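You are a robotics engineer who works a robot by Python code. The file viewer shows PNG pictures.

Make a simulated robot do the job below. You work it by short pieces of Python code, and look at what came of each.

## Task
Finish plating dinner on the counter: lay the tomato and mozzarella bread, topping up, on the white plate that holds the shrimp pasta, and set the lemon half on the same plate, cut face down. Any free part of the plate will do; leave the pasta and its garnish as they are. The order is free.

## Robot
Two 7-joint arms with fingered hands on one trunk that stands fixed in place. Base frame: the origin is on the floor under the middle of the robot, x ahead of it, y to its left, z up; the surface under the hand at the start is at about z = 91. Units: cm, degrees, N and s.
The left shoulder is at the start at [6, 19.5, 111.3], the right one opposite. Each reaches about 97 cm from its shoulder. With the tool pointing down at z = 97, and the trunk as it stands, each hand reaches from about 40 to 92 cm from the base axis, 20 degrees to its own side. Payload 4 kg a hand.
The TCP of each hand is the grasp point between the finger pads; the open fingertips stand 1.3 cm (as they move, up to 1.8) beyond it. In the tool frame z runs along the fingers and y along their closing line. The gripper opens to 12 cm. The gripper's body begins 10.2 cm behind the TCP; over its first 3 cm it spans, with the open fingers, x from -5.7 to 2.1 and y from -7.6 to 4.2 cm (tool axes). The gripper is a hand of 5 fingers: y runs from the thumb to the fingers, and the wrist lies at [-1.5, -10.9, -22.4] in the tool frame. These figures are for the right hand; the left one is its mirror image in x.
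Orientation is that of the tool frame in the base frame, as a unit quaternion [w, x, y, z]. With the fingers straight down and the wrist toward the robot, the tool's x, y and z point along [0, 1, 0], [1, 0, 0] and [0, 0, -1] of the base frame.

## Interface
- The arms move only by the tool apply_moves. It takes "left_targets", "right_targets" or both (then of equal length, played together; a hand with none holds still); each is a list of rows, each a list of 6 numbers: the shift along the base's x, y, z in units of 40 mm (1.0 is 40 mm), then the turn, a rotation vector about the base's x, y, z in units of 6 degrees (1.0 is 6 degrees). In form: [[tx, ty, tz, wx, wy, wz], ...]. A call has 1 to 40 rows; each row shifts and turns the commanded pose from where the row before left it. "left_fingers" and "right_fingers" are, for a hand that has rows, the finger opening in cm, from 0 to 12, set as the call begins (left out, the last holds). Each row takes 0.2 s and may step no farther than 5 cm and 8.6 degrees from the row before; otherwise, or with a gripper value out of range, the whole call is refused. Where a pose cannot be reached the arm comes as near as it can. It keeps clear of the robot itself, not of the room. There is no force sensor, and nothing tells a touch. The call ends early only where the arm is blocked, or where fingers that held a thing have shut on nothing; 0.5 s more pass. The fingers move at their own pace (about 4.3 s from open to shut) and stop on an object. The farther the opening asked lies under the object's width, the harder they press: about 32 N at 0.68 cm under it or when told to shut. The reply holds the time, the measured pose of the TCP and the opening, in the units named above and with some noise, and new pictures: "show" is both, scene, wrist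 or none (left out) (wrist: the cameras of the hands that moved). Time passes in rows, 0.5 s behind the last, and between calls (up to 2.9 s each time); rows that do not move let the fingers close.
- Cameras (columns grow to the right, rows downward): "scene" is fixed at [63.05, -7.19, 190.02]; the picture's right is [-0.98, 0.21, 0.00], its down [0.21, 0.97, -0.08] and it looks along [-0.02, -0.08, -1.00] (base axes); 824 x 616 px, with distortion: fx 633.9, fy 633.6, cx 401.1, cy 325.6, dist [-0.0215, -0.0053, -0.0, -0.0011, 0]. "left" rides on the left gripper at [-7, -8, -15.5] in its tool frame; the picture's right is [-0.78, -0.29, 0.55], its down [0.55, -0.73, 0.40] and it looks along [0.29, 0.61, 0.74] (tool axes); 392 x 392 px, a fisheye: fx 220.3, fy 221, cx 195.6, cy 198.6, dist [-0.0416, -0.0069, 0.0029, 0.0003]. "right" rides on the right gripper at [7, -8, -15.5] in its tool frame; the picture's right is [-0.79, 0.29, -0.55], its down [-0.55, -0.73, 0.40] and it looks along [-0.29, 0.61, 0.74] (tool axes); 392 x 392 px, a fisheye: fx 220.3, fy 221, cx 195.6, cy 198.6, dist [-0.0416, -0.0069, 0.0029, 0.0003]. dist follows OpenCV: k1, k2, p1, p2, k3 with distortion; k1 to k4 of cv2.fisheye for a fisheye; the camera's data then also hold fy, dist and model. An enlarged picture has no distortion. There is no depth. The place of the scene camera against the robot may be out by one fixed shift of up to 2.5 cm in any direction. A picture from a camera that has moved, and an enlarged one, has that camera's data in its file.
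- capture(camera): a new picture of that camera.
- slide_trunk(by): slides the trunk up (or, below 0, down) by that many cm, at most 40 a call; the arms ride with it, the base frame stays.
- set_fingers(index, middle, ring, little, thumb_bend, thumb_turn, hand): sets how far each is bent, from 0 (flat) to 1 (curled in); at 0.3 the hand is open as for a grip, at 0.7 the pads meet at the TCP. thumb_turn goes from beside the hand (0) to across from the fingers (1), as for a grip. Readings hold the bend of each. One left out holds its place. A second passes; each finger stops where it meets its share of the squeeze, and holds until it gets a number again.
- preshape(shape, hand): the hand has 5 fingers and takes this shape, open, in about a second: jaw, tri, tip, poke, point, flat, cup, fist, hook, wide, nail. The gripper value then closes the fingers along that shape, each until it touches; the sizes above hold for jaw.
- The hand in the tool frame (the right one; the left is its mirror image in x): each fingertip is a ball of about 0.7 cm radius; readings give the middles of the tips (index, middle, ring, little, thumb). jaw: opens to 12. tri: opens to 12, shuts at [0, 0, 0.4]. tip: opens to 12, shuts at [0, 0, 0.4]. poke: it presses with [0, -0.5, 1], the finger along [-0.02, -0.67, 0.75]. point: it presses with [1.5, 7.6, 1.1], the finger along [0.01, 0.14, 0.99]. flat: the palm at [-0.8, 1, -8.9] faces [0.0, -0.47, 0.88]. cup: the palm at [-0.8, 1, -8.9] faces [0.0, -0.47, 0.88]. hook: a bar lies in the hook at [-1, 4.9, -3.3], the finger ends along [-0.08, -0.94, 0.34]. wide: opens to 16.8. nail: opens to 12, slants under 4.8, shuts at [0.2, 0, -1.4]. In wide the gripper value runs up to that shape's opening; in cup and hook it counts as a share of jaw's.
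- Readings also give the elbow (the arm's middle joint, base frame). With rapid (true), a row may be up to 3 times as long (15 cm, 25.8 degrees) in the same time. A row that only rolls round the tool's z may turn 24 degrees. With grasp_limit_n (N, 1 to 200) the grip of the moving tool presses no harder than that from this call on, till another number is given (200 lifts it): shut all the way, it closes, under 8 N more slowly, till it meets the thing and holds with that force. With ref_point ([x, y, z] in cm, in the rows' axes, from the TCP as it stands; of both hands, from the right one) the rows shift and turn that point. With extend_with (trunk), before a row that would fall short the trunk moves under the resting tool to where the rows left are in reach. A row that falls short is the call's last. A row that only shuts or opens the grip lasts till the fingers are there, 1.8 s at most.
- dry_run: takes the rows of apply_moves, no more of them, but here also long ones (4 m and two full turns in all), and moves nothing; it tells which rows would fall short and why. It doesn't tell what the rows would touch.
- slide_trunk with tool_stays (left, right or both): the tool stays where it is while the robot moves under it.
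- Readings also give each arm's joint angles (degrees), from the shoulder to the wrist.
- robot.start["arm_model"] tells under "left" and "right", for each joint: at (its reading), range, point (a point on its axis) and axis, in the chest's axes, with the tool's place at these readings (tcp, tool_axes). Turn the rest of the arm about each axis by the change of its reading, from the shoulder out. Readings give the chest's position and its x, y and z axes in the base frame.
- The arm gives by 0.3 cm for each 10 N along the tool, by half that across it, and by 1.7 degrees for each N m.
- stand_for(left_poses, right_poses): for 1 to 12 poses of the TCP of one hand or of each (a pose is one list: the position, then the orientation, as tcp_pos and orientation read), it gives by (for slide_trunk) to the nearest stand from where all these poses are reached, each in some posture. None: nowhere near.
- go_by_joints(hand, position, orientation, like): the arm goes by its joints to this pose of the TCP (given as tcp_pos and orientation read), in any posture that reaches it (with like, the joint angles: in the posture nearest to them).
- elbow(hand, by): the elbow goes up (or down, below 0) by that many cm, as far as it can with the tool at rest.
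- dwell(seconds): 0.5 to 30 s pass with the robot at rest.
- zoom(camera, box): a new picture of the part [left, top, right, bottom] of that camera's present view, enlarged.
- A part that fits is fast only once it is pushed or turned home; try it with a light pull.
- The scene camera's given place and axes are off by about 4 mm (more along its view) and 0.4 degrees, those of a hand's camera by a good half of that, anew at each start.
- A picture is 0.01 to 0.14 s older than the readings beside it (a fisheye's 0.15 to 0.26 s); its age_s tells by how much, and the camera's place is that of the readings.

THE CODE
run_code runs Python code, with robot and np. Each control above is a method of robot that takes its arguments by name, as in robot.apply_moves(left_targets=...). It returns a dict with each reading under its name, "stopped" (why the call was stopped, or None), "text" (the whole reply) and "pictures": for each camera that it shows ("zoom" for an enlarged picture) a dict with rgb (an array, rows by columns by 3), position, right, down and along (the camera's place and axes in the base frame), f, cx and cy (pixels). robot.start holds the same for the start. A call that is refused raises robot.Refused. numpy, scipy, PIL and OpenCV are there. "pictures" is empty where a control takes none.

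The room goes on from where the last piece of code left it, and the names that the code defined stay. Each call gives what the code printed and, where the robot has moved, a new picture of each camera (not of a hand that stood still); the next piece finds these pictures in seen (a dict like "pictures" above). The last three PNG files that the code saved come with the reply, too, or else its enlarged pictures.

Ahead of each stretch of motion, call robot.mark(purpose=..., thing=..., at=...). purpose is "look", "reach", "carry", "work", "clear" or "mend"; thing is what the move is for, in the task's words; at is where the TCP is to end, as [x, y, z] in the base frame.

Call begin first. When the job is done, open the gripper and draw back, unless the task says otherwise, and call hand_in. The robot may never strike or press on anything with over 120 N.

Request:
begin()

```text
The code runs in /workdir/runs/start0.
clock: 0.0
left_tcp_pos: [64.22, 14.59, 116.31]
left_orientation: [-0.001, 0.707, 0.707, 0.0]
left_finger_gap: 11.98
left_shape: jaw
left_bend: [0.3, 0.3, 0.3, 0.3, 0.3, 0.97]
left_fingertips: [[-0.6, 6.71, 0.55], [1.1, 6.77, 0.57], [2.79, 6.74, 0.0], [4.29, 6.98, -1.82], [-0.02, -6.72, 0.29]]
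left_joint angles: [-23.0, 16.1, -3.3, 100.0, -43.5, 40.7, 41.3]
left_elbow: [18.24, 26.0, 143.75]
right_tcp_pos: [43.55, -29.25, 114.39]
right_orientation: [-0.001, 0.708, 0.707, -0.001]
right_finger_gap: 11.96
right_shape: jaw
right_bend: [0.3, 0.3, 0.3, 0.3, 0.3, 0.97]
right_fingertips: [[0.53, 6.71, 0.48], [-1.14, 6.72, 0.52], [-2.88, 6.77, -0.01], [-4.31, 6.93, -1.75], [-0.05, -6.66, 0.19]]
right_joint angles: [7.0, -21.3, 11.8, 132.4, -27.1, 34.6, 16.4]
right_elbow: [-3.3, -29.41, 143.95]
trunk travel left (down, up): [-53.5, 5.5]
chest position: [0.12, -0.08, 111.3]
chest axes: [[1.0, -0.0002, -0.0012], [0.0002, 1.0, 0.0003], [0.0012, -0.0003, 1.0]]
at 0 s; pictures: scene, right, left
```

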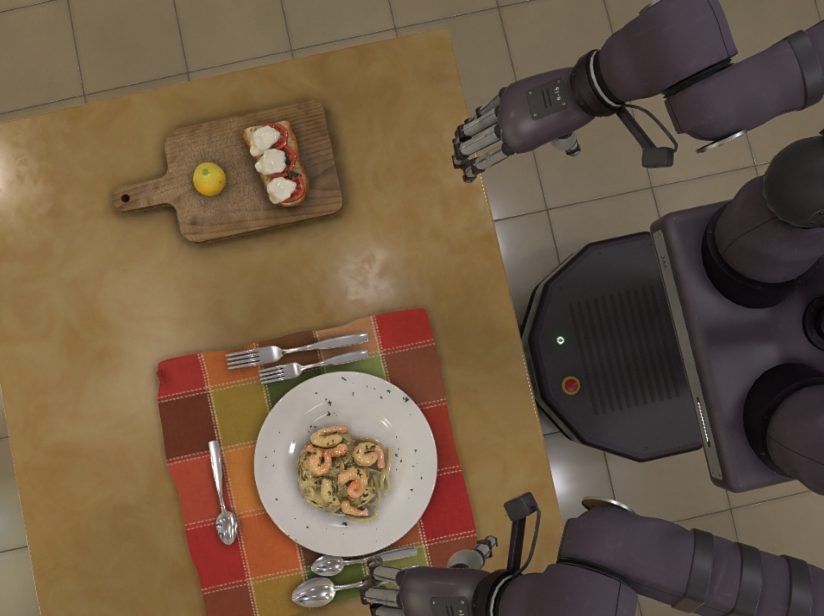

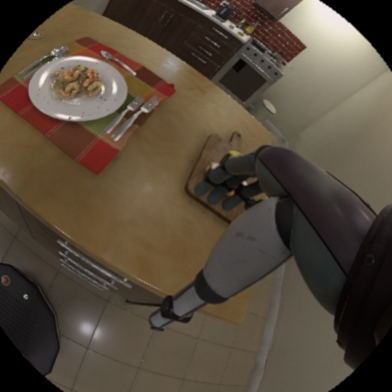

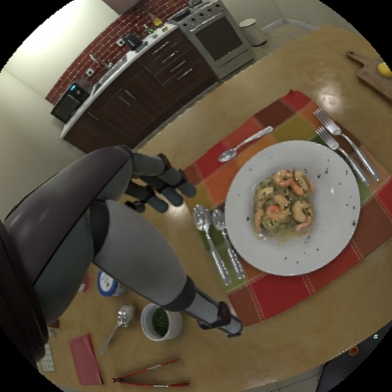

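```python
print(robot.start.keys())
for k,v in robot.start['pictures'].items():
    print(k,{a:b for a,b in v.items() if a!='rgb'})
from PIL import Image
z1=robot.zoom(camera='scene',box=[170,90,350,230])
print(z1['text'])
z2=robot.zoom(camera='scene',box=[230,350,460,570])
z3=robot.zoom(camera='left',box=[210,125,370,285])
print({a:b for a,b in z1['pictures']['zoom'].items() if a!='rgb'}, z1['pictures']['zoom']['rgb'].shape)
print(robot.start['arm_model'])
```

```text
dict_keys(['stopped', 'text', 'clock', 'left_tcp_pos', 'left_orientation', 'left_finger_gap', 'left_shape', 'left_bend', 'left_fingertips', 'left_joint angles', 'left_elbow', 'right_tcp_pos', 'right_orientation', 'right_finger_gap', 'right_shape', 'right_bend', 'right_fingertips', 'right_joint angles', 'right_elbow', 'trunk travel left (down, up)', 'chest position', 'chest axes', 'pictures', 'arm_model'])
scene {'position': array([ 63.05,  -7.19, 190.02]), 'right': array([-0.977 ,  0.2131,  0.    ]), 'down': array([ 0.2125,  0.9741, -0.0777]), 'along': array([-0.0166, -0.0759, -0.997 ]), 'f': 633.9, 'cx': 401.1, 'cy': 325.6, 'fy': 633.6, 'dist': array([-0.0215, -0.0053, -0.    , -0.0011,  0.    ]), 'model': 'radial', 'age_s': 0.069}
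right {'position': array([ 35.47, -22.37, 129.75]), 'right': array([ 0.2922, -0.7846,  0.5469]), 'down': array([-0.7351, -0.55  , -0.3963]), 'along': array([ 0.6117, -0.2863, -0.7374]), 'f': 220.3, 'cx': 195.6, 'cy': 198.6, 'fy': 221.0, 'dist': array([-0.0416, -0.0069,  0.0029,  0.0003]), 'model': 'fisheye', 'age_s': 0.174}
left {'position': array([ 56.36,   7.61, 131.73]), 'right': array([-0.2925, -0.7844, -0.547 ]), 'down': array([-0.7344,  0.5506, -0.3968]), 'along': array([ 0.6124,  0.2857, -0.7371]), 'f': 220.3, 'cx': 195.6, 'cy': 198.6, 'fy': 221.0, 'dist': array([-0.0416, -0.0069,  0.0029,  0.0003]), 'model': 'fisheye', 'age_s': 0.199}
4.34 times; it has an f, cx and cy of its own
{'position': array([ 63.05,  -7.19, 190.02]), 'right': array([-0.977 ,  0.2131,  0.    ]), 'down': array([ 0.2125,  0.9741, -0.0777]), 'along': array([-0.0166, -0.0759, -0.997 ]), 'f': 2750.5, 'cx': 1026.4, 'cy': 1028.3, 'age_s': 0.069} (613, 824, 3)
{'left': {'at': [-23.04, 16.07, -3.33, 99.97, -43.53, 40.75, 41.26], 'range': [[-129.0, 129.0], [-84.0, 118.0], [-147.0, 147.0], [2.0, 147.0], [-164.0, 164.0], [-115.0, 115.0], [-172.0, 172.0]], 'point': [[5.89, 13.79, -15.58], [5.87, 19.5, 0.03], [8.55, 21.91, 9.97], [18.22, 26.03, 32.59], [29.35, 21.75, 32.49], [53.16, 16.26, 27.65], [57.38, 16.26, 22.06]], 'axis': [[-0.0011, 0.3432, 0.9393], [0.3917, 0.8643, -0.3153], [-0.2536, -0.228, -0.9401], [0.3397, 0.8889, -0.3073], [-0.8481, 0.4307, 0.3085], [0.5263, 0.7518, 0.3973], [-0.6028, 0.0004, 0.7979]], 'slides': [False, False, False, False, False, False, False], 'tcp': [64.05, 14.76, 5.29], 'tool_axes': [[0.0002, 1.0, -0.0003], [1.0, -0.0002, 0.0013], [0.0013, -0.0003, -1.0]]}, 'right': {'at': [7.02, -21.29, 11.83, 132.38, -27.06, 34.56, 16.41], 'range': [[-129.0, 129.0], [-84.0, 118.0], [-147.0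, 147.0], [2.0, 147.0], [-164.0, 164.0], [-115.0, 115.0], [-172.0, 172.0]], 'point': [[5.89, -13.74, -15.57], [5.87, -19.43, 0.04], [2.05, -22.36, 9.45], [-3.36, -29.34, 32.78], [8.53, -28.38, 32.46], [32.37, -30.73, 25.65], [36.59, -30.73, 20.06]], 'axis': [[0.0011, 0.3426, -0.9395], [0.1218, 0.9324, 0.3402], [-0.3614, -0.2776, 0.8902], [-0.0702, 0.9601, 0.2709], [0.9304, 0.161, -0.3293], [-0.2262, 0.9591, -0.1703], [0.6027, 0.0005, -0.798]], 'slides': [False, False, False, False, False, False, False], 'tcp': [43.26, -29.23, 3.29], 'tool_axes': [[-0.0008, 1.0, 0.0], [1.0, 0.0008, 0.0011], [0.0011, 0.0, -1.0]]}}
at 0 s; pictures: 002_zoom.png, 003_zoom.png, 004_zoom.png
```

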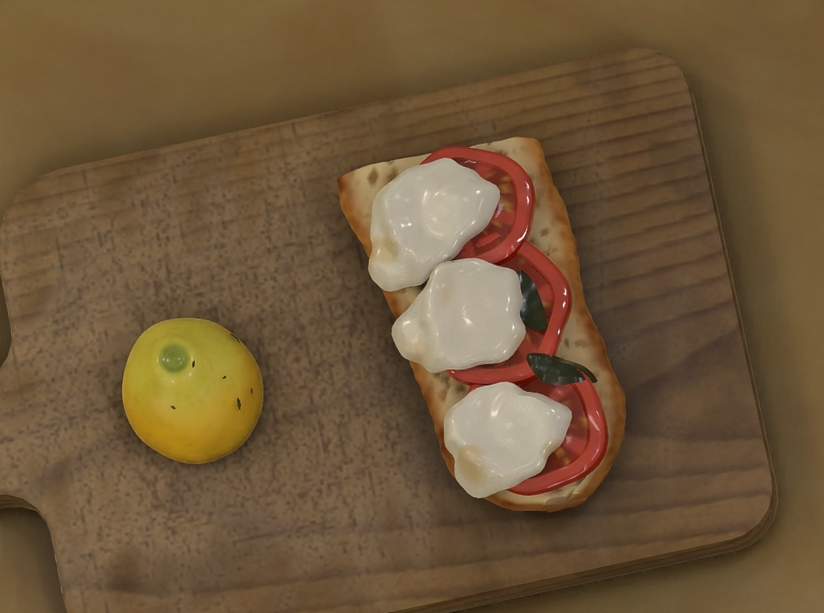

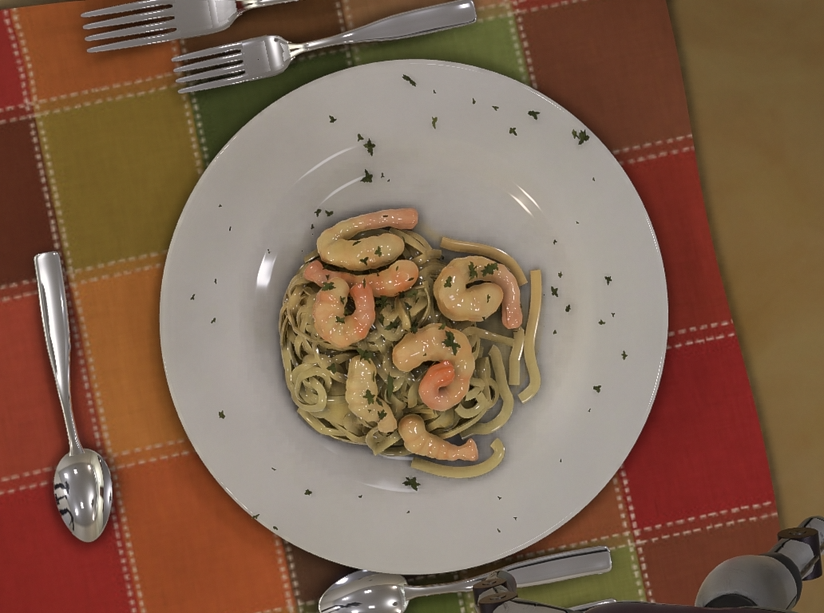

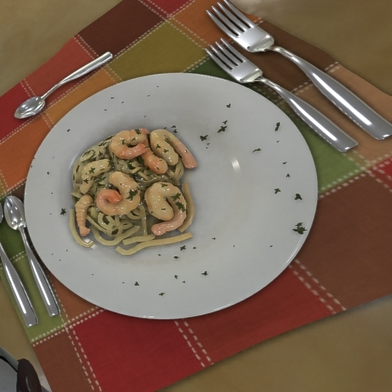

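```python
import cv2
def ray(c,u,v):
    fx=c['f']; fy=c.get('fy',fx)
    K=np.array([[fx,0,c['cx']],[0,fy,c['cy']],[0,0,1.]])
    p=np.array([[[u,v]]],float)
    if c.get('model')=='fisheye':
        q=cv2.fisheye.undistortPoints(p,K,np.array(c['dist'],float))[0,0]
    elif 'dist' in c:
        q=cv2.undistortPoints(p,K,np.array(c['dist'],float))[0,0]
    else:
        q=np.array([(u-c['cx'])/fx,(v-c['cy'])/fy])
    d=q[0]*np.array(c['right'])+q[1]*np.array(c['down'])+np.array(c['along'])
    return np.array(c['position'],float),d/np.linalg.norm(d)
def hit(c,u,v,z):
    o,d=ray(c,u,v); return o+d*(z-o[2])/d[2]
def proj(c,P):
    P=np.atleast_2d(np.array(P,float))-np.array(c['position'])
    X=np.stack([P@c['right'],P@c['down'],P@c['along']],1)
    fx=c['f']; fy=c.get('fy',fx)
    K=np.array([[fx,0,c['cx']],[0,fy,c['cy']],[0,0,1.]])
    if c.get('model')=='fisheye':
        return cv2.fisheye.projectPoints(X[None],np.zeros(3),np.zeros(3),K,np.array(c['dist'],float))[0].reshape(-1,2)
    return cv2.projectPoints(X,np.zeros(3),np.zeros(3),K,np.array(c.get('dist',np.zeros(5)),float))[0].reshape(-1,2)
def tri(rays):
    A=np.zeros((3,3));b=np.zeros(3)
    for o,d in rays:
        M=np.eye(3)-np.outer(d,d);A+=M;b+=M@o
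    P=np.linalg.solve(A,b)
    return P,[np.linalg.norm(np.cross(P-o,d)) for o,d in rays]
np.set_printoptions(precision=2,suppress=True)
S0=robot.start['pictures']
ZB=z1['pictures']['zoom'];ZP=z2['pictures']['zoom'];ZLP=z3['pictures']['zoom']
ZRP=robot.zoom(camera='right',box=[20,25,150,155])['pictures']['zoom']
ZRB=robot.zoom(camera='right',box=[175,125,275,225])['pictures']['zoom']
ZLB=robot.zoom(camera='left',box=[322,35,392,105])['pictures']['zoom']
for n,c in [('a',ZRP),('b',ZRB),('c',ZLB)]:
    print({a:b for a,b in c.items() if a!='rgb'},c['rgb'].shape)
    Image.fromarray(c['rgb']).resize((980,980),Image.BICUBIC).save(n+'.png')
```

```text
{'position': array([ 35.47, -22.37, 129.75]), 'right': array([ 0.29, -0.78,  0.55]), 'down': array([-0.74, -0.55, -0.4 ]), 'along': array([ 0.61, -0.29, -0.74]), 'f': 202.0, 'cx': 432.8, 'cy': 432.8, 'age_s': 0.174} (392, 392, 3)
{'position': array([ 35.47, -22.37, 129.75]), 'right': array([ 0.29, -0.78,  0.55]), 'down': array([-0.74, -0.55, -0.4 ]), 'along': array([ 0.61, -0.29, -0.74]), 'f': 791.2, 'cx': 77.3, 'cy': 291.1, 'age_s': 0.174} (392, 392, 3)
{'position': array([ 56.36,   7.61, 131.73]), 'right': array([-0.29, -0.78, -0.55]), 'down': array([-0.73,  0.55, -0.4 ]), 'along': array([ 0.61,  0.29, -0.74]), 'f': 243.1, 'cx': -129.5, 'cy': 521.0, 'age_s': 0.199} (392, 392, 3)
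at 0 s; pictures: a.png, b.png, c.png
```

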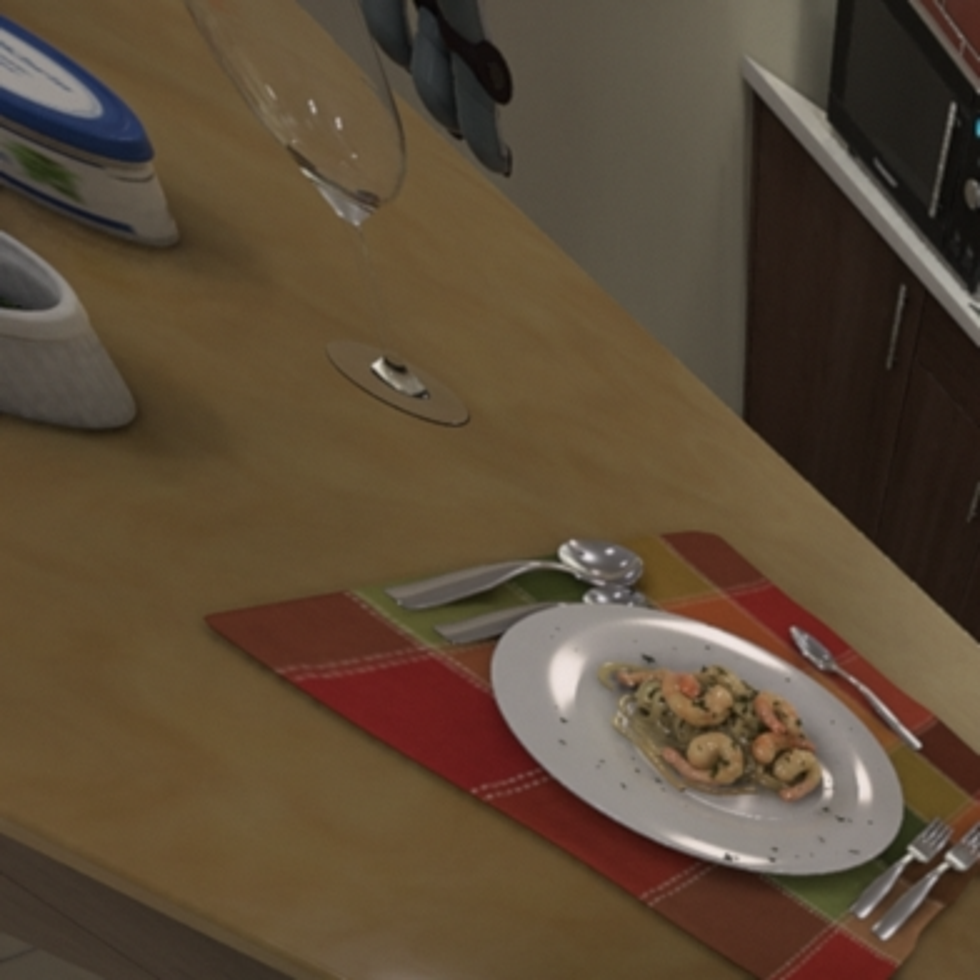

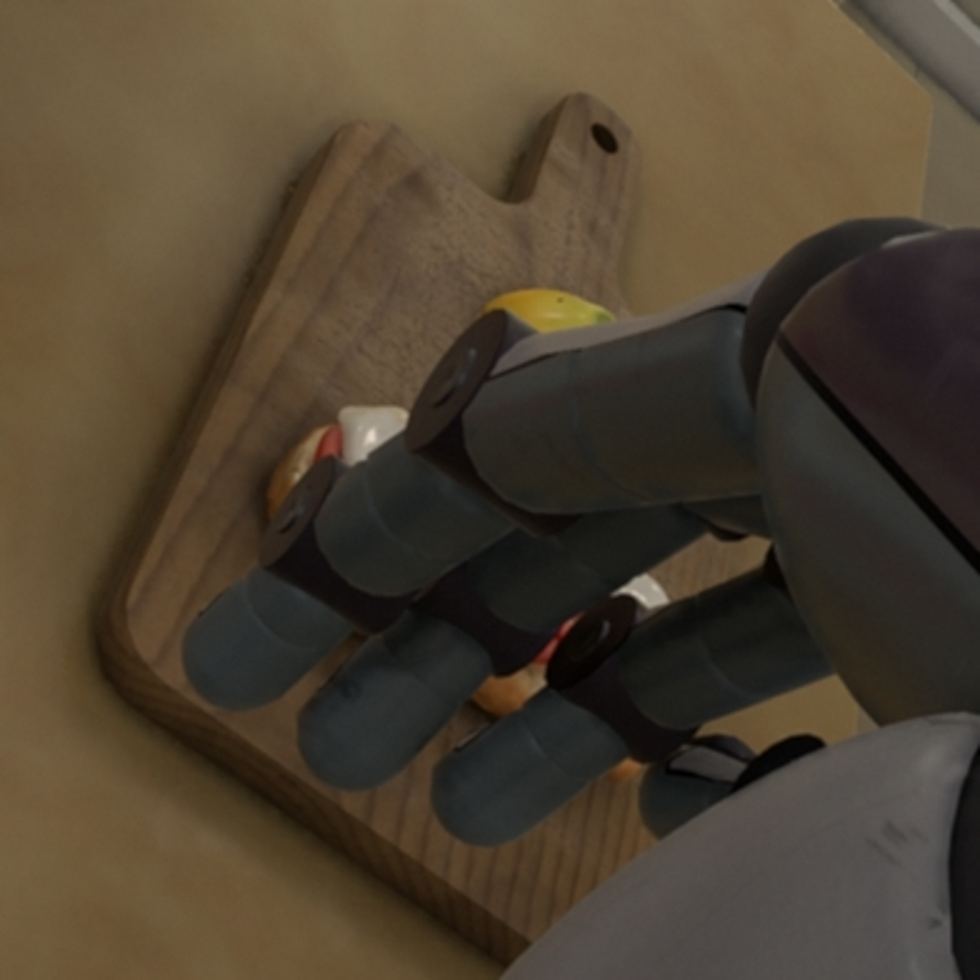

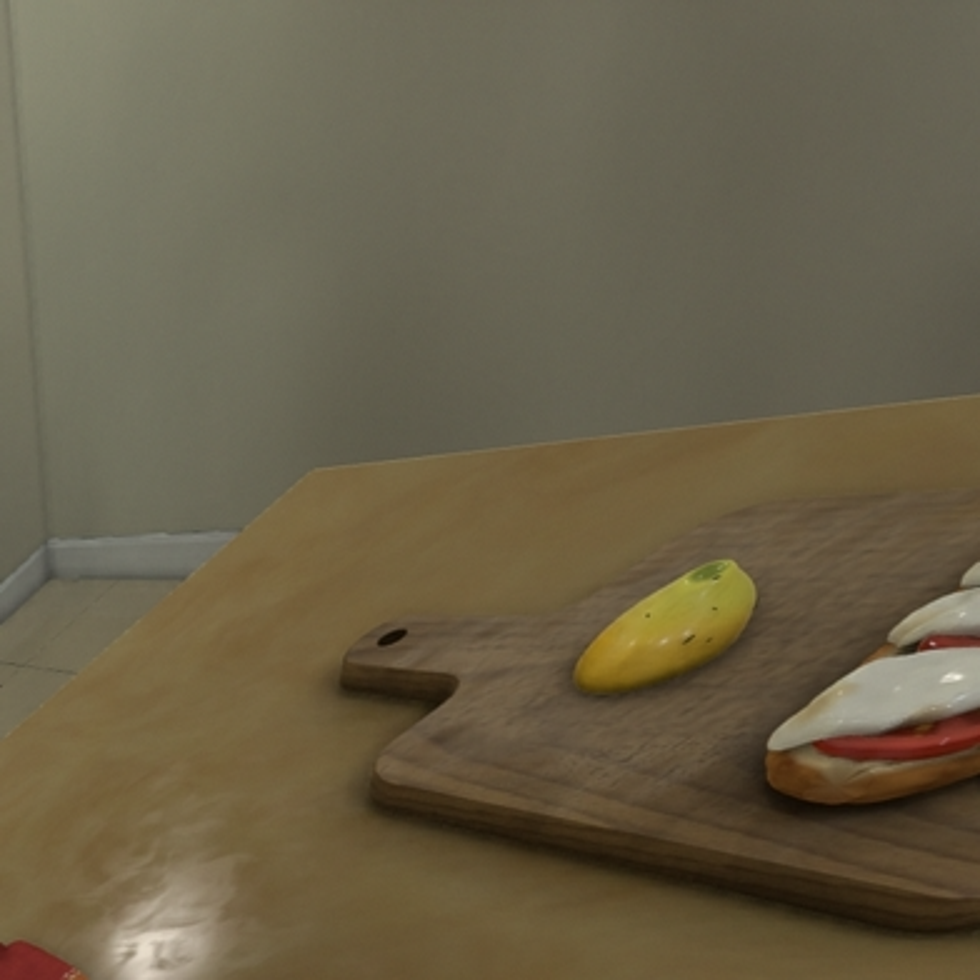

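```python
def up(u,v,s=2.5): return ((u+.5)/s-.5,(v+.5)/s-.5)
print('hole',tri([ray(ZRB,*up(604,138)),ray(ZLB,*up(392,637))]), tri([ray(ZRB,*up(604,138)),ray(ZLB,*up(392,637)),ray(S0['scene'],125,198)]))
print('parsley',tri([ray(ZRP,*up(731,858)),ray(ZLP,300,229)]), tri([ray(ZRP,*up(731,858)),ray(ZLP,300,229),ray(ZP,580,136)]))
print('lemon tip',tri([ray(ZLB,*up(709,571)),ray(ZB,174,358)]))
ZLB2=robot.zoom(camera='left',box=[342,70,392,120])['pictures']['zoom']
ZRP2=robot.zoom(camera='right',box=[50,55,130,135])['pictures']['zoom']
ZLP2=robot.zoom(camera='left',box=[280,140,380,240])['pictures']['zoom']
for n,c in [('a',ZLB2),('b',ZRP2),('c',ZLP2)]:
    print({a:b for a,b in c.items() if a in('f','cx','cy')},c['rgb'].shape)
    Image.fromarray(c['rgb']).resize((980,980),Image.BICUBIC).save(n+'.png')
```

```text
hole (array([100.17, -43.04,  93.09]), [np.float64(0.03364508924658121), np.float64(0.033645089246554405)]) (array([ 99.55, -42.91,  93.41]), [np.float64(0.07446362346844365), np.float64(0.3894589378131878), np.float64(0.45048670328363305)])
parsley (array([63.57, -2.88, 93.53]), [np.float64(0.1701159761302417), np.float64(0.17011597613025753)]) (array([63.36, -3.12, 93.74]), [np.float64(0.1753732153629406), np.float64(0.393410739047673), np.float64(0.4243448876525304)])
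lemon tip (array([ 85.77, -43.31,  96.47]), [np.float64(0.339253076143931), np.float64(0.33925307614392125)])
{'f': 232.9, 'cx': -107.7, 'cy': 499.3} (392, 392, 3)
{'f': 546.5, 'cx': 565.9, 'cy': 558.3} (392, 392, 3)
{'f': 474.3, 'cx': -192.8, 'cy': 224.6} (392, 392, 3)
at 0 s; pictures: a.png, b.png, c.png
```

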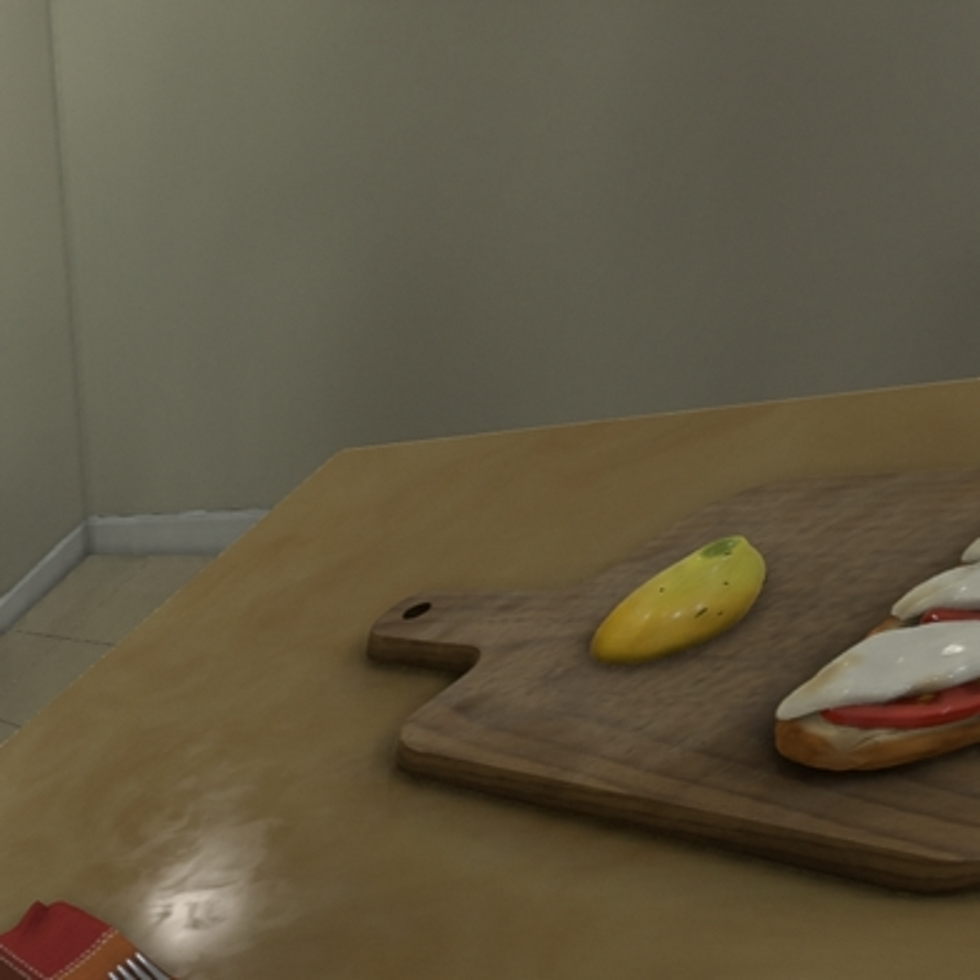

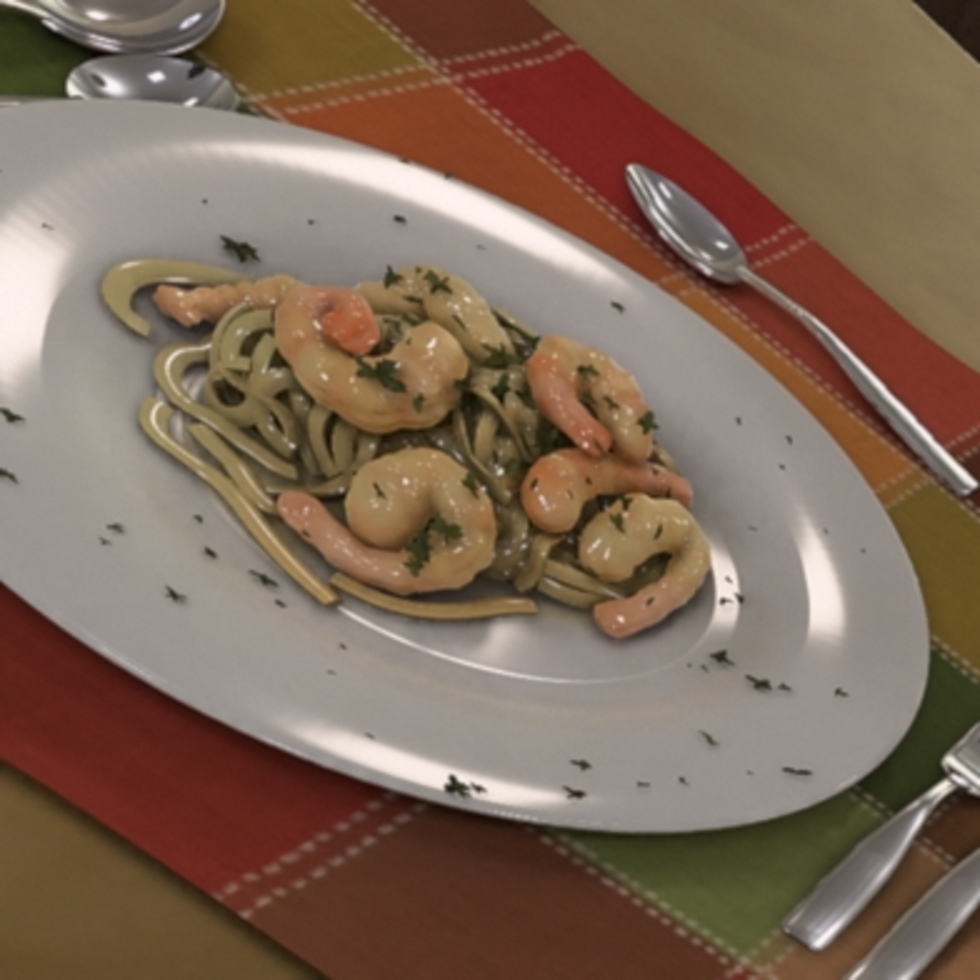

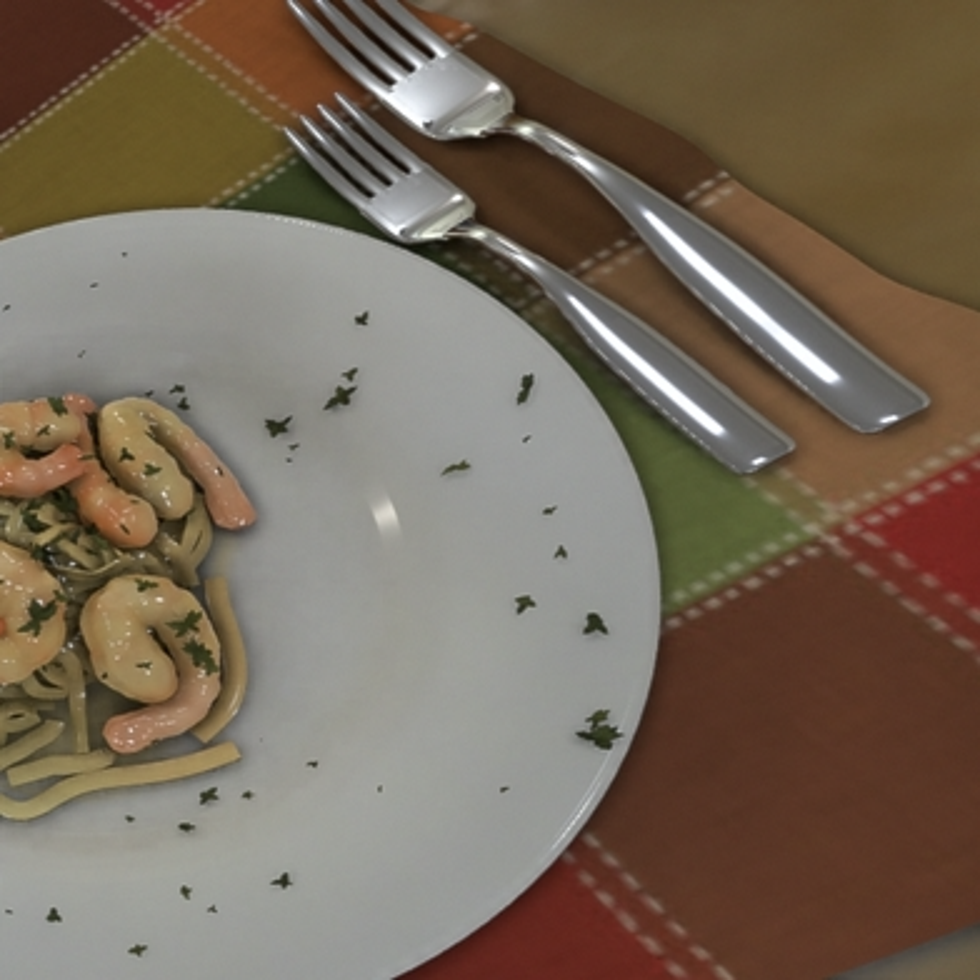

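```python
from scipy.optimize import least_squares
from scipy.spatial.transform import Rotation as Rot
cor={'A':((580,136),(600,733),(460,787)),'B':((534,115),(595,624),(574,793)),'C':((513,131),(525,603),(581,764)),
'D':((496,108),(560,552),(643,784)),'E':((474,101),(549,511),(683,780)),'F':((409,79),(526,388),(797,771)),'G':((435,122),(456,467),(708,738)),
'H':((370,146),(341,397),(758,683)),'I':((367,177),(278,426),(721,657)),'J':((333,119),(362,319),(841,692)),'K':((594,179),(504,790),(370,736)),
'L':((555,242),(313,764),(343,647)),'M':((558,274),(208,796),(263,578)),'N':((554,291),(130,819),(198,519)),'O':((568,308),(186,827),(210,552)),
'P':((608,280),(283,881),(175,594)),'Q':((601,322),(185,891),(116,527)),'R':((564,222),(380,789),(331,672)),'S':((575,275),(248,795),(280,603)),'T':((318,212),(178,389),(740,598))}
obs={k:[('s',ray(ZP,*a)),('l',ray(ZLP2,*up(*b))),('r',ray(ZRP2,*up(*c)))] for k,(a,b,c) in cor.items()}
ZH=robot.zoom(camera='scene',box=[100,140,240,245])['pictures']['zoom']
g=cv2.GaussianBlur(ZH['rgb'].mean(2),(0,0),2); u0,v0=proj(ZH,hit(S0['scene'],125,198,93))[0]
sub=g[int(v0)-40:int(v0)+40,int(u0)-40:int(u0)+40]; m=sub<(sub.min()+np.median(sub))/2
ys,xs=np.nonzero(m); hu,hv=xs.mean()+int(u0)-40,ys.mean()+int(v0)-40; print(u0,v0,hu,hv)
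obs['hole']=[('s',ray(ZH,hu,hv)),('l',ray(ZLB,*up(392,637))),('r',ray(ZRB,*up(604,138)))]
obs['ltip']=[('s',ray(ZB,174,358)),('l',ray(ZLB,*up(709,571)))]
obs['lsp1']=[('s',ray(ZB,173.5,407)),('l',ray(ZLB,*up(647,615))),('r',ray(ZRB,*up(532,300)))]
obs['lsp2']=[('s',ray(ZB,239,404)),('l',ray(ZLB,*up(689,639)))]
obs['lsp3']=[('s',ray(ZB,224,377)),('l',ray(ZLB,*up(715,608)))]
keys=list(obs)
def adj(x,cam,r):
    i='slr'.index(cam)*6
    return r[0]+x[i:i+3],Rot.from_rotvec(np.radians(x[i+3:i+6])).apply(r[1])
def res(x):
    out=[x[0:3]/1.4,x[3:6]/0.3,x[6:9]/0.2,x[9:12]/0.18,x[12:15]/0.2,x[15:18]/0.18]
    for k in keys:
        rs=[adj(x,c,r) for c,r in obs[k]]
        P,_=tri(rs)
        for o,d in rs: out.append(np.cross(P-o,d)/0.05)
    return np.concatenate(out)
sol=least_squares(res,np.zeros(18),loss='soft_l1');X=sol.x;print(X.reshape(6,3))
PT={}
for k in keys:
    P,e=tri([adj(X,c,r) for c,r in obs[k]]);PT[k]=P;print(k,P,np.array(e))
```

```text
151.5002648294785 338.68198757438995 153.95642201834863 339.54472477064223
[[-0.01  0.31 -0.57]
 [ 0.23 -0.03  0.  ]
 [-0.07 -0.45 -0.24]
 [-0.03 -0.01 -0.04]
 [ 0.07  0.38  0.29]
 [ 0.04 -0.    0.08]]
A [63.17 -2.86 94.59] [0.04 0.03 0.02]
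B [65.38 -4.54 94.57] [0.05 0.03 0.02]
C [66.67 -3.9  94.31] [0.02 0.02 0.01]
D [67.33 -5.33 94.42] [0.04 0.01 0.04]
E [68.4  -5.91 94.43] [0.01 0.02 0.03]
F [71.53 -7.78 94.59] [0.03 0.01 0.02]
G [70.7  -5.27 94.23] [0.02 0.01 0.02]
H [74.39 -4.72 93.98] [0.02 0.   0.02]
I [74.97 -3.12 93.36] [0.01 0.02 0.01]
J [76.02 -6.59 94.4 ] [0.02 0.04 0.06]
K [62.97 -0.48 94.42] [0.02 0.01 0.02]
L [65.76  2.41 93.5 ] [0.04 0.02 0.02]
M [66.07  4.67 93.61] [0.53 0.44 0.13]
N [66.36  6.23 93.86] [1.27 0.94 0.42]
O [65.81  6.04 93.51] [0.01 0.01 0.  ]
P [63.37  4.92 94.2 ] [0.04 0.03 0.01]
Q [64.22  7.06 94.06] [0.01 0.01 0.02]
R [64.68  1.61 93.69] [0.38 0.28 0.22]
S [65.44  4.18 93.83] [0.42 0.28 0.27]
T [77.97 -1.86 93.29] [0.02 0.02 0.03]
hole [ 98.7  -41.99  94.17] [0.03 0.05 0.08]
ltip [ 85.16 -42.23  97.23] [0.01 0.01]
lsp1 [ 85.66 -40.62  96.35] [0.25 0.26 0.49]
lsp2 [ 83.63 -40.73  95.71] [0. 0.]
lsp3 [ 83.81 -41.55  96.33] [0. 0.]
at 0 s; pictures: 011_zoom.png
```

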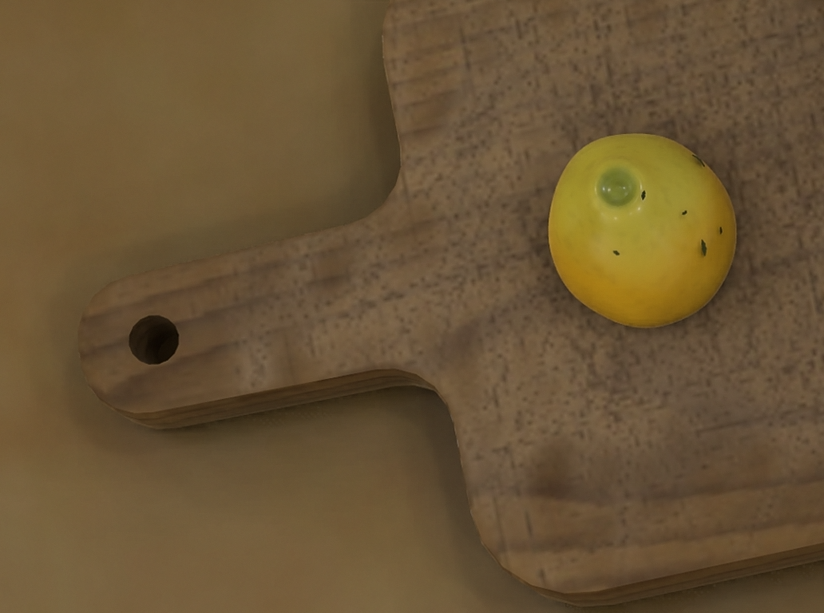

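```python
for k in 'MNRS': obs[k]=obs[k][:2]
obs['lsp1']=obs['lsp1'][:2]
ZM=robot.zoom(camera='scene',box=[320,295,460,400])['pictures']['zoom']
ZF=robot.zoom(camera='scene',box=[440,85,600,205])['pictures']['zoom']
ZF2=robot.zoom(camera='scene',box=[350,496,510,616])['pictures']['zoom']
keys=list(obs)
def res(x):
    out=[x[0:3]/1.4,x[3:6]/0.3,x[6:9]/0.17,x[9:12]/0.18,x[12:15]/0.17,x[15:18]/0.18]
    for k in keys:
        rs=[adj(x,c,r) for c,r in obs[k]]
        P,_=tri(rs)
        for o,d in rs: out.append(np.cross(P-o,d)/np.linalg.norm(P-o)/0.0008)
    return np.concatenate(out)
sol=least_squares(res,np.zeros(18));X=sol.x;print(X.reshape(6,3))
for k in keys:
    P,e=tri([adj(X,c,r) for c,r in obs[k]]);PT[k]=P;print(k,P,np.array(e))
def fix(c,cam):
    i='slr'.index(cam)*6; R=Rot.from_rotvec(np.radians(X[i+3:i+6])); c=dict(c)
    c['position']=c['position']+X[i:i+3]
    for a in('right','down','along'): c[a]=R.apply(c[a])
    return c
def Rq(q): return Rot.from_quat([q[1],q[2],q[3],q[0]])
def tips(r,h='right'): return np.array(r[h+'_tcp_pos'])+Rq(r[h+'_orientation']).apply(np.array(r[h+'_fingertips']))
def draw(c,P,name,s=1,col=(0,255,0),rad=3):
    im=np.ascontiguousarray(cv2.resize(c['rgb'],None,fx=s,fy=s,interpolation=cv2.INTER_CUBIC))
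    for u,v in proj(c,P):
        if abs(u)<5000 and abs(v)<5000: cv2.circle(im,(int(round((u+.5)*s-.5)),int(round((v+.5)*s-.5))),rad,col,-1)
    Image.fromarray(im).save(name)
draw(fix(ZF,'s'),tips(robot.start),'a.png');draw(fix(ZF2,'s'),tips(robot.start,'left'),'b.png');Image.fromarray(ZM['rgb']).save('c.png')
```

```text
[[-3.08 -3.34  0.09]
 [ 2.29 -1.84  0.06]
 [ 0.18 -0.06 -0.24]
 [-0.75  0.58  0.01]
 [-0.14  0.11  0.24]
 [ 0.01  0.03  0.11]]
A [63.11 -3.01 94.3 ] [0.05 0.04 0.03]
B [65.35 -4.71 94.27] [0.07 0.05 0.03]
C [66.66 -4.06 93.99] [0.05 0.05 0.02]
D [67.33 -5.49 94.11] [0.05 0.03 0.03]
E [68.41 -6.08 94.11] [0.02 0.03 0.01]
F [71.58 -7.97 94.25] [0.05 0.03 0.05]
G [70.74 -5.43 93.88] [0.05 0.04 0.01]
H [74.5  -4.86 93.58] [0.08 0.08 0.04]
I [75.09 -3.23 92.94] [0.12 0.12 0.02]
J [76.15 -6.75 94.  ] [0.04 0.07 0.03]
K [62.92 -0.6  94.11] [0.05 0.03 0.03]
L [65.74  2.34 93.15] [0.12 0.09 0.05]
M [66.33  4.65 91.62] [0.32 0.32]
N [67.24  6.41 88.64] [0.81 0.81]
O [65.8   6.02 93.14] [0.12 0.1  0.03]
P [63.32  4.87 93.87] [0.12 0.09 0.05]
Q [64.18  7.05 93.71] [0.1  0.09 0.02]
R [64.81  1.42 92.46] [0.33 0.33]
S [65.1   4.21 95.33] [0.15 0.15]
T [78.16 -1.94 92.82] [0.14 0.16 0.03]
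hole [ 99.   -42.45  93.91] [0.02 0.05 0.05]
ltip [ 85.13 -42.49  97.41] [0.09 0.09]
lsp1 [ 85.7  -41.07  96.68] [0.09 0.09]
lsp2 [ 83.61 -40.95  95.9 ] [0.05 0.05]
lsp3 [ 83.78 -41.77  96.54] [0.06 0.06]
at 0 s; pictures: a.png, b.png, c.png
```

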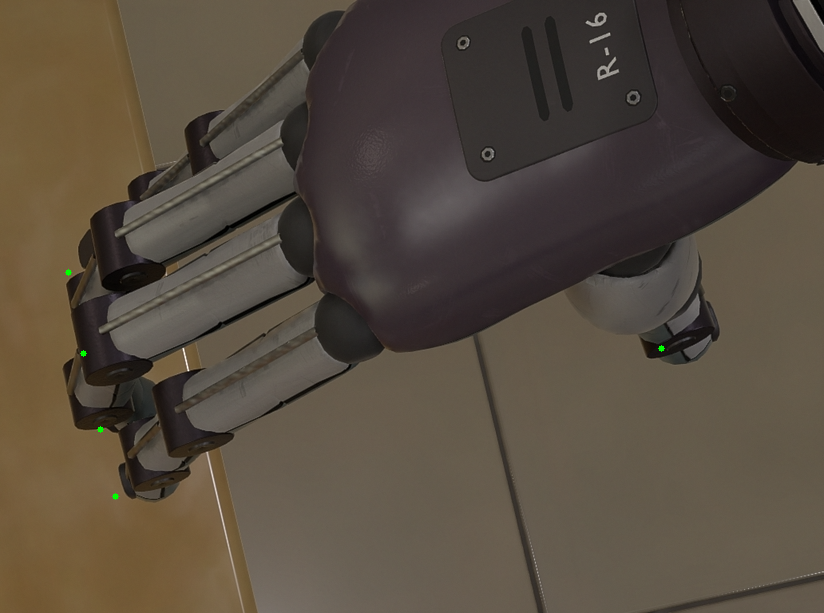

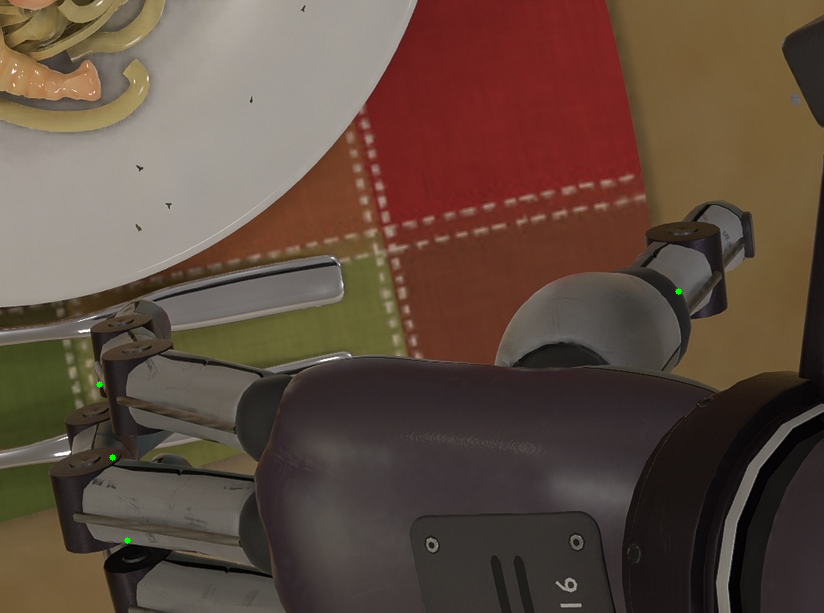

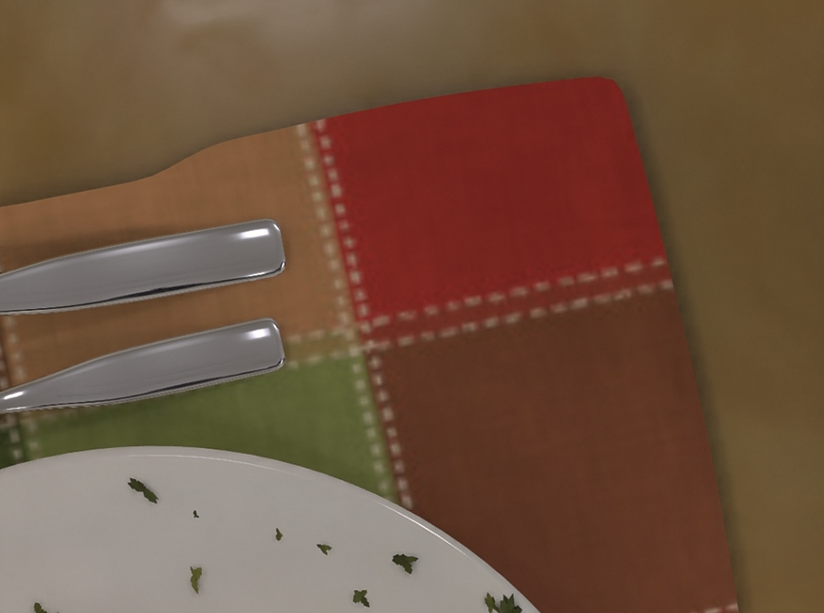

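```python
for k in 'MNRS': obs.pop(k,None)
obs['matx']=[('s',ray(ZM,360,338)),('l',ray(ZLP2,*up(828,535))),('r',ray(ZRP2,*up(757,967)))]
obs['matx2']=[('s',ray(ZF2,383,241)),('r',ray(ZRP,*up(433,653)))]
keys=list(obs)
known=[(tips(robot.start)[4],ray(ZF,683,342)),(tips(robot.start)[0],ray(ZF,141,479)),(tips(robot.start,'left')[4],ray(ZF2,717,227)),(tips(robot.start,'left')[0],ray(ZF2,143,324))]
def res(x):
    out=[x[0:3]/1.4,x[3:6]/0.3,x[6:9]/0.17,x[9:12]/0.18,x[12:15]/0.17,x[15:18]/0.18]
    for k in keys:
        rs=[adj(x,c,r) for c,r in obs[k]]
        P,_=tri(rs)
        for o,d in rs: out.append(np.cross(P-o,d)/np.linalg.norm(P-o)/0.0008)
    for P,r in known:
        o,d=adj(x,'s',r); out.append(np.cross(P-o,d)/0.15)
    return np.concatenate(out)
sol=least_squares(res,np.zeros(18));X=sol.x;print(X.reshape(6,3),sol.fun[-12:])
for k in keys:
    P,e=tri([adj(X,c,r) for c,r in obs[k]]);PT[k]=P;print(k,P,np.array(e))
```

```text
[[ 0.43  0.76  1.31]
 [-0.05 -0.12  0.2 ]
 [ 0.28 -0.06 -0.11]
 [-0.04 -0.    0.14]
 [-0.17  0.01  0.14]
 [ 0.15 -0.08 -0.02]] [ 0.71  1.28 -0.63  0.13 -1.18  0.32 -0.46  0.08  0.06 -0.31  0.39  0.08]
A [63.74 -2.74 93.62] [0.06 0.02 0.05]
B [66.02 -4.47 93.58] [0.03 0.04 0.03]
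C [67.35 -3.81 93.3 ] [0.02 0.03 0.04]
D [68.03 -5.27 93.41] [0.02 0.03 0.02]
E [69.13 -5.87 93.42] [0.02 0.01 0.01]
F [72.38 -7.79 93.56] [0.05 0.01 0.06]
G [71.51 -5.21 93.2 ] [0.01 0.03 0.02]
H [75.32 -4.63 92.93] [0.03 0.02 0.04]
I [75.9  -2.99 92.3 ] [0.02 0.01 0.02]
J [77.01 -6.56 93.35] [0.02 0.02 0.02]
K [63.53 -0.3  93.45] [0. 0. 0.]
L [66.39  2.68 92.5 ] [0.03 0.01 0.02]
O [66.44  6.41 92.52] [0.01 0.01 0.  ]
P [63.93  5.25 93.23] [0.03 0.02 0.02]
Q [64.8   7.46 93.09] [0.01 0.01 0.01]
T [79.   -1.68 92.22] [0.01 0.01 0.02]
hole [100.65 -43.12  92.93] [0.02 0.05 0.04]
ltip [ 86.59 -43.35  96.26] [0.01 0.01]
lsp1 [ 87.14 -41.86  95.55] [0.02 0.02]
lsp2 [ 85.02 -41.8   94.69] [0. 0.]
lsp3 [ 85.21 -42.65  95.33] [0.01 0.01]
matx [ 66.06 -10.54  91.37] [0.05 0.18 0.18]
matx2 [65.61 19.63 91.25] [0.04 0.04]
at 0 s; pictures: none, as the robot has not moved
```

```python
def ortho(c,x0,x1,y0,y1,z,name,s=30,extra=None):
    # picture up = +x, left = +y
    H=int((x1-x0)*s);W=int((y1-y0)*s)
    xs=x1-(np.arange(H)+.5)/s; ys=y1-(np.arange(W)+.5)/s
    XX,YY=np.meshgrid(xs,ys,indexing='ij')
    ZZ=z(XX,YY) if callable(z) else np.full_like(XX,z)
    uv=proj(c,np.stack([XX,YY,ZZ],-1).reshape(-1,3)).reshape(H,W,2).astype(np.float32)
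    im=cv2.remap(c['rgb'],uv[...,0],uv[...,1],cv2.INTER_CUBIC)
    ov=im.copy()
    for x in range(int(np.ceil(x0)),int(x1)+1):
        if x%2==0:
            cv2.line(ov,(0,int((x1-x)*s)),(W,int((x1-x)*s)),(0,255,255),1);cv2.putText(im,str(x),(2,int((x1-x)*s)-2),0,.45,(255,255,255),1);cv2.putText(ov,str(x),(2,int((x1-x)*s)-2),0,.45,(255,255,255),1)
    for y in range(int(np.ceil(y0)),int(y1)+1):
        if y%2==0:
            cv2.line(ov,(int((y1-y)*s),0),(int((y1-y)*s),H),(0,255,255),1)
            for I in (im,ov): cv2.putText(I,str(y),(int((y1-y)*s)+2,12),0,.45,(255,255,255),1)
    im=cv2.addWeighted(im,.7,ov,.3,0)
    for poly in (extra or []):
        p=np.array([[(y1-q[1])*s,(x1-q[0])*s] for q in poly]).round().astype(np.int32)
        cv2.polylines(im,[p],True,(0,0,255),2)
    Image.fromarray(im).save(name)
fP=fix(ZP,'s');fB=fix(ZB,'s')
rim=np.array([hit(fP,u,v,93.6) for u,v in [(160,315),(415,59),(668,315),(415,574),(235,135),(594,135),(594,497),(234,497)]])
def circ(p):
    A=np.c_[2*p[:,:2],np.ones(len(p))];s=np.linalg.lstsq(A,(p[:,:2]**2).sum(1),rcond=None)[0];return s[:2],np.sqrt(s[2]+s[0]**2+s[1]**2)
PC,PR=circ(rim);print(PC,PR)
for r,z,k in sorted((np.linalg.norm(PT[k][:2]-PC),PT[k][2],k) for k in keys if len(k)==1): print(k,round(r,2),round(z,2))
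lem=np.array([hit(fB,u,v,93.2) for u,v in [(122,392),(195,464),(263,392),(243,441),(143,441),(250,352)]]);print(circ(lem))
ortho(fP,58,92,-14,22,93,'a.png',26)
ortho(fB,66,92,-54,-30,94.5,'b.png',36)
```

```text
[74.72  4.78] 13.914833827659608
T 7.74 92.22
I 7.85 92.3
O 8.44 92.52
L 8.59 92.5
H 9.43 92.93
Q 10.28 93.09
G 10.49 93.2
P 10.8 93.23
C 11.32 93.3
J 11.56 93.35
E 12.02 93.42
D 12.07 93.41
K 12.29 93.45
B 12.7 93.58
F 12.79 93.56
A 13.31 93.62
(array([ 86.92, -43.07]), np.float64(2.565706785178716))
at 0 s; pictures: a.png, b.png
```

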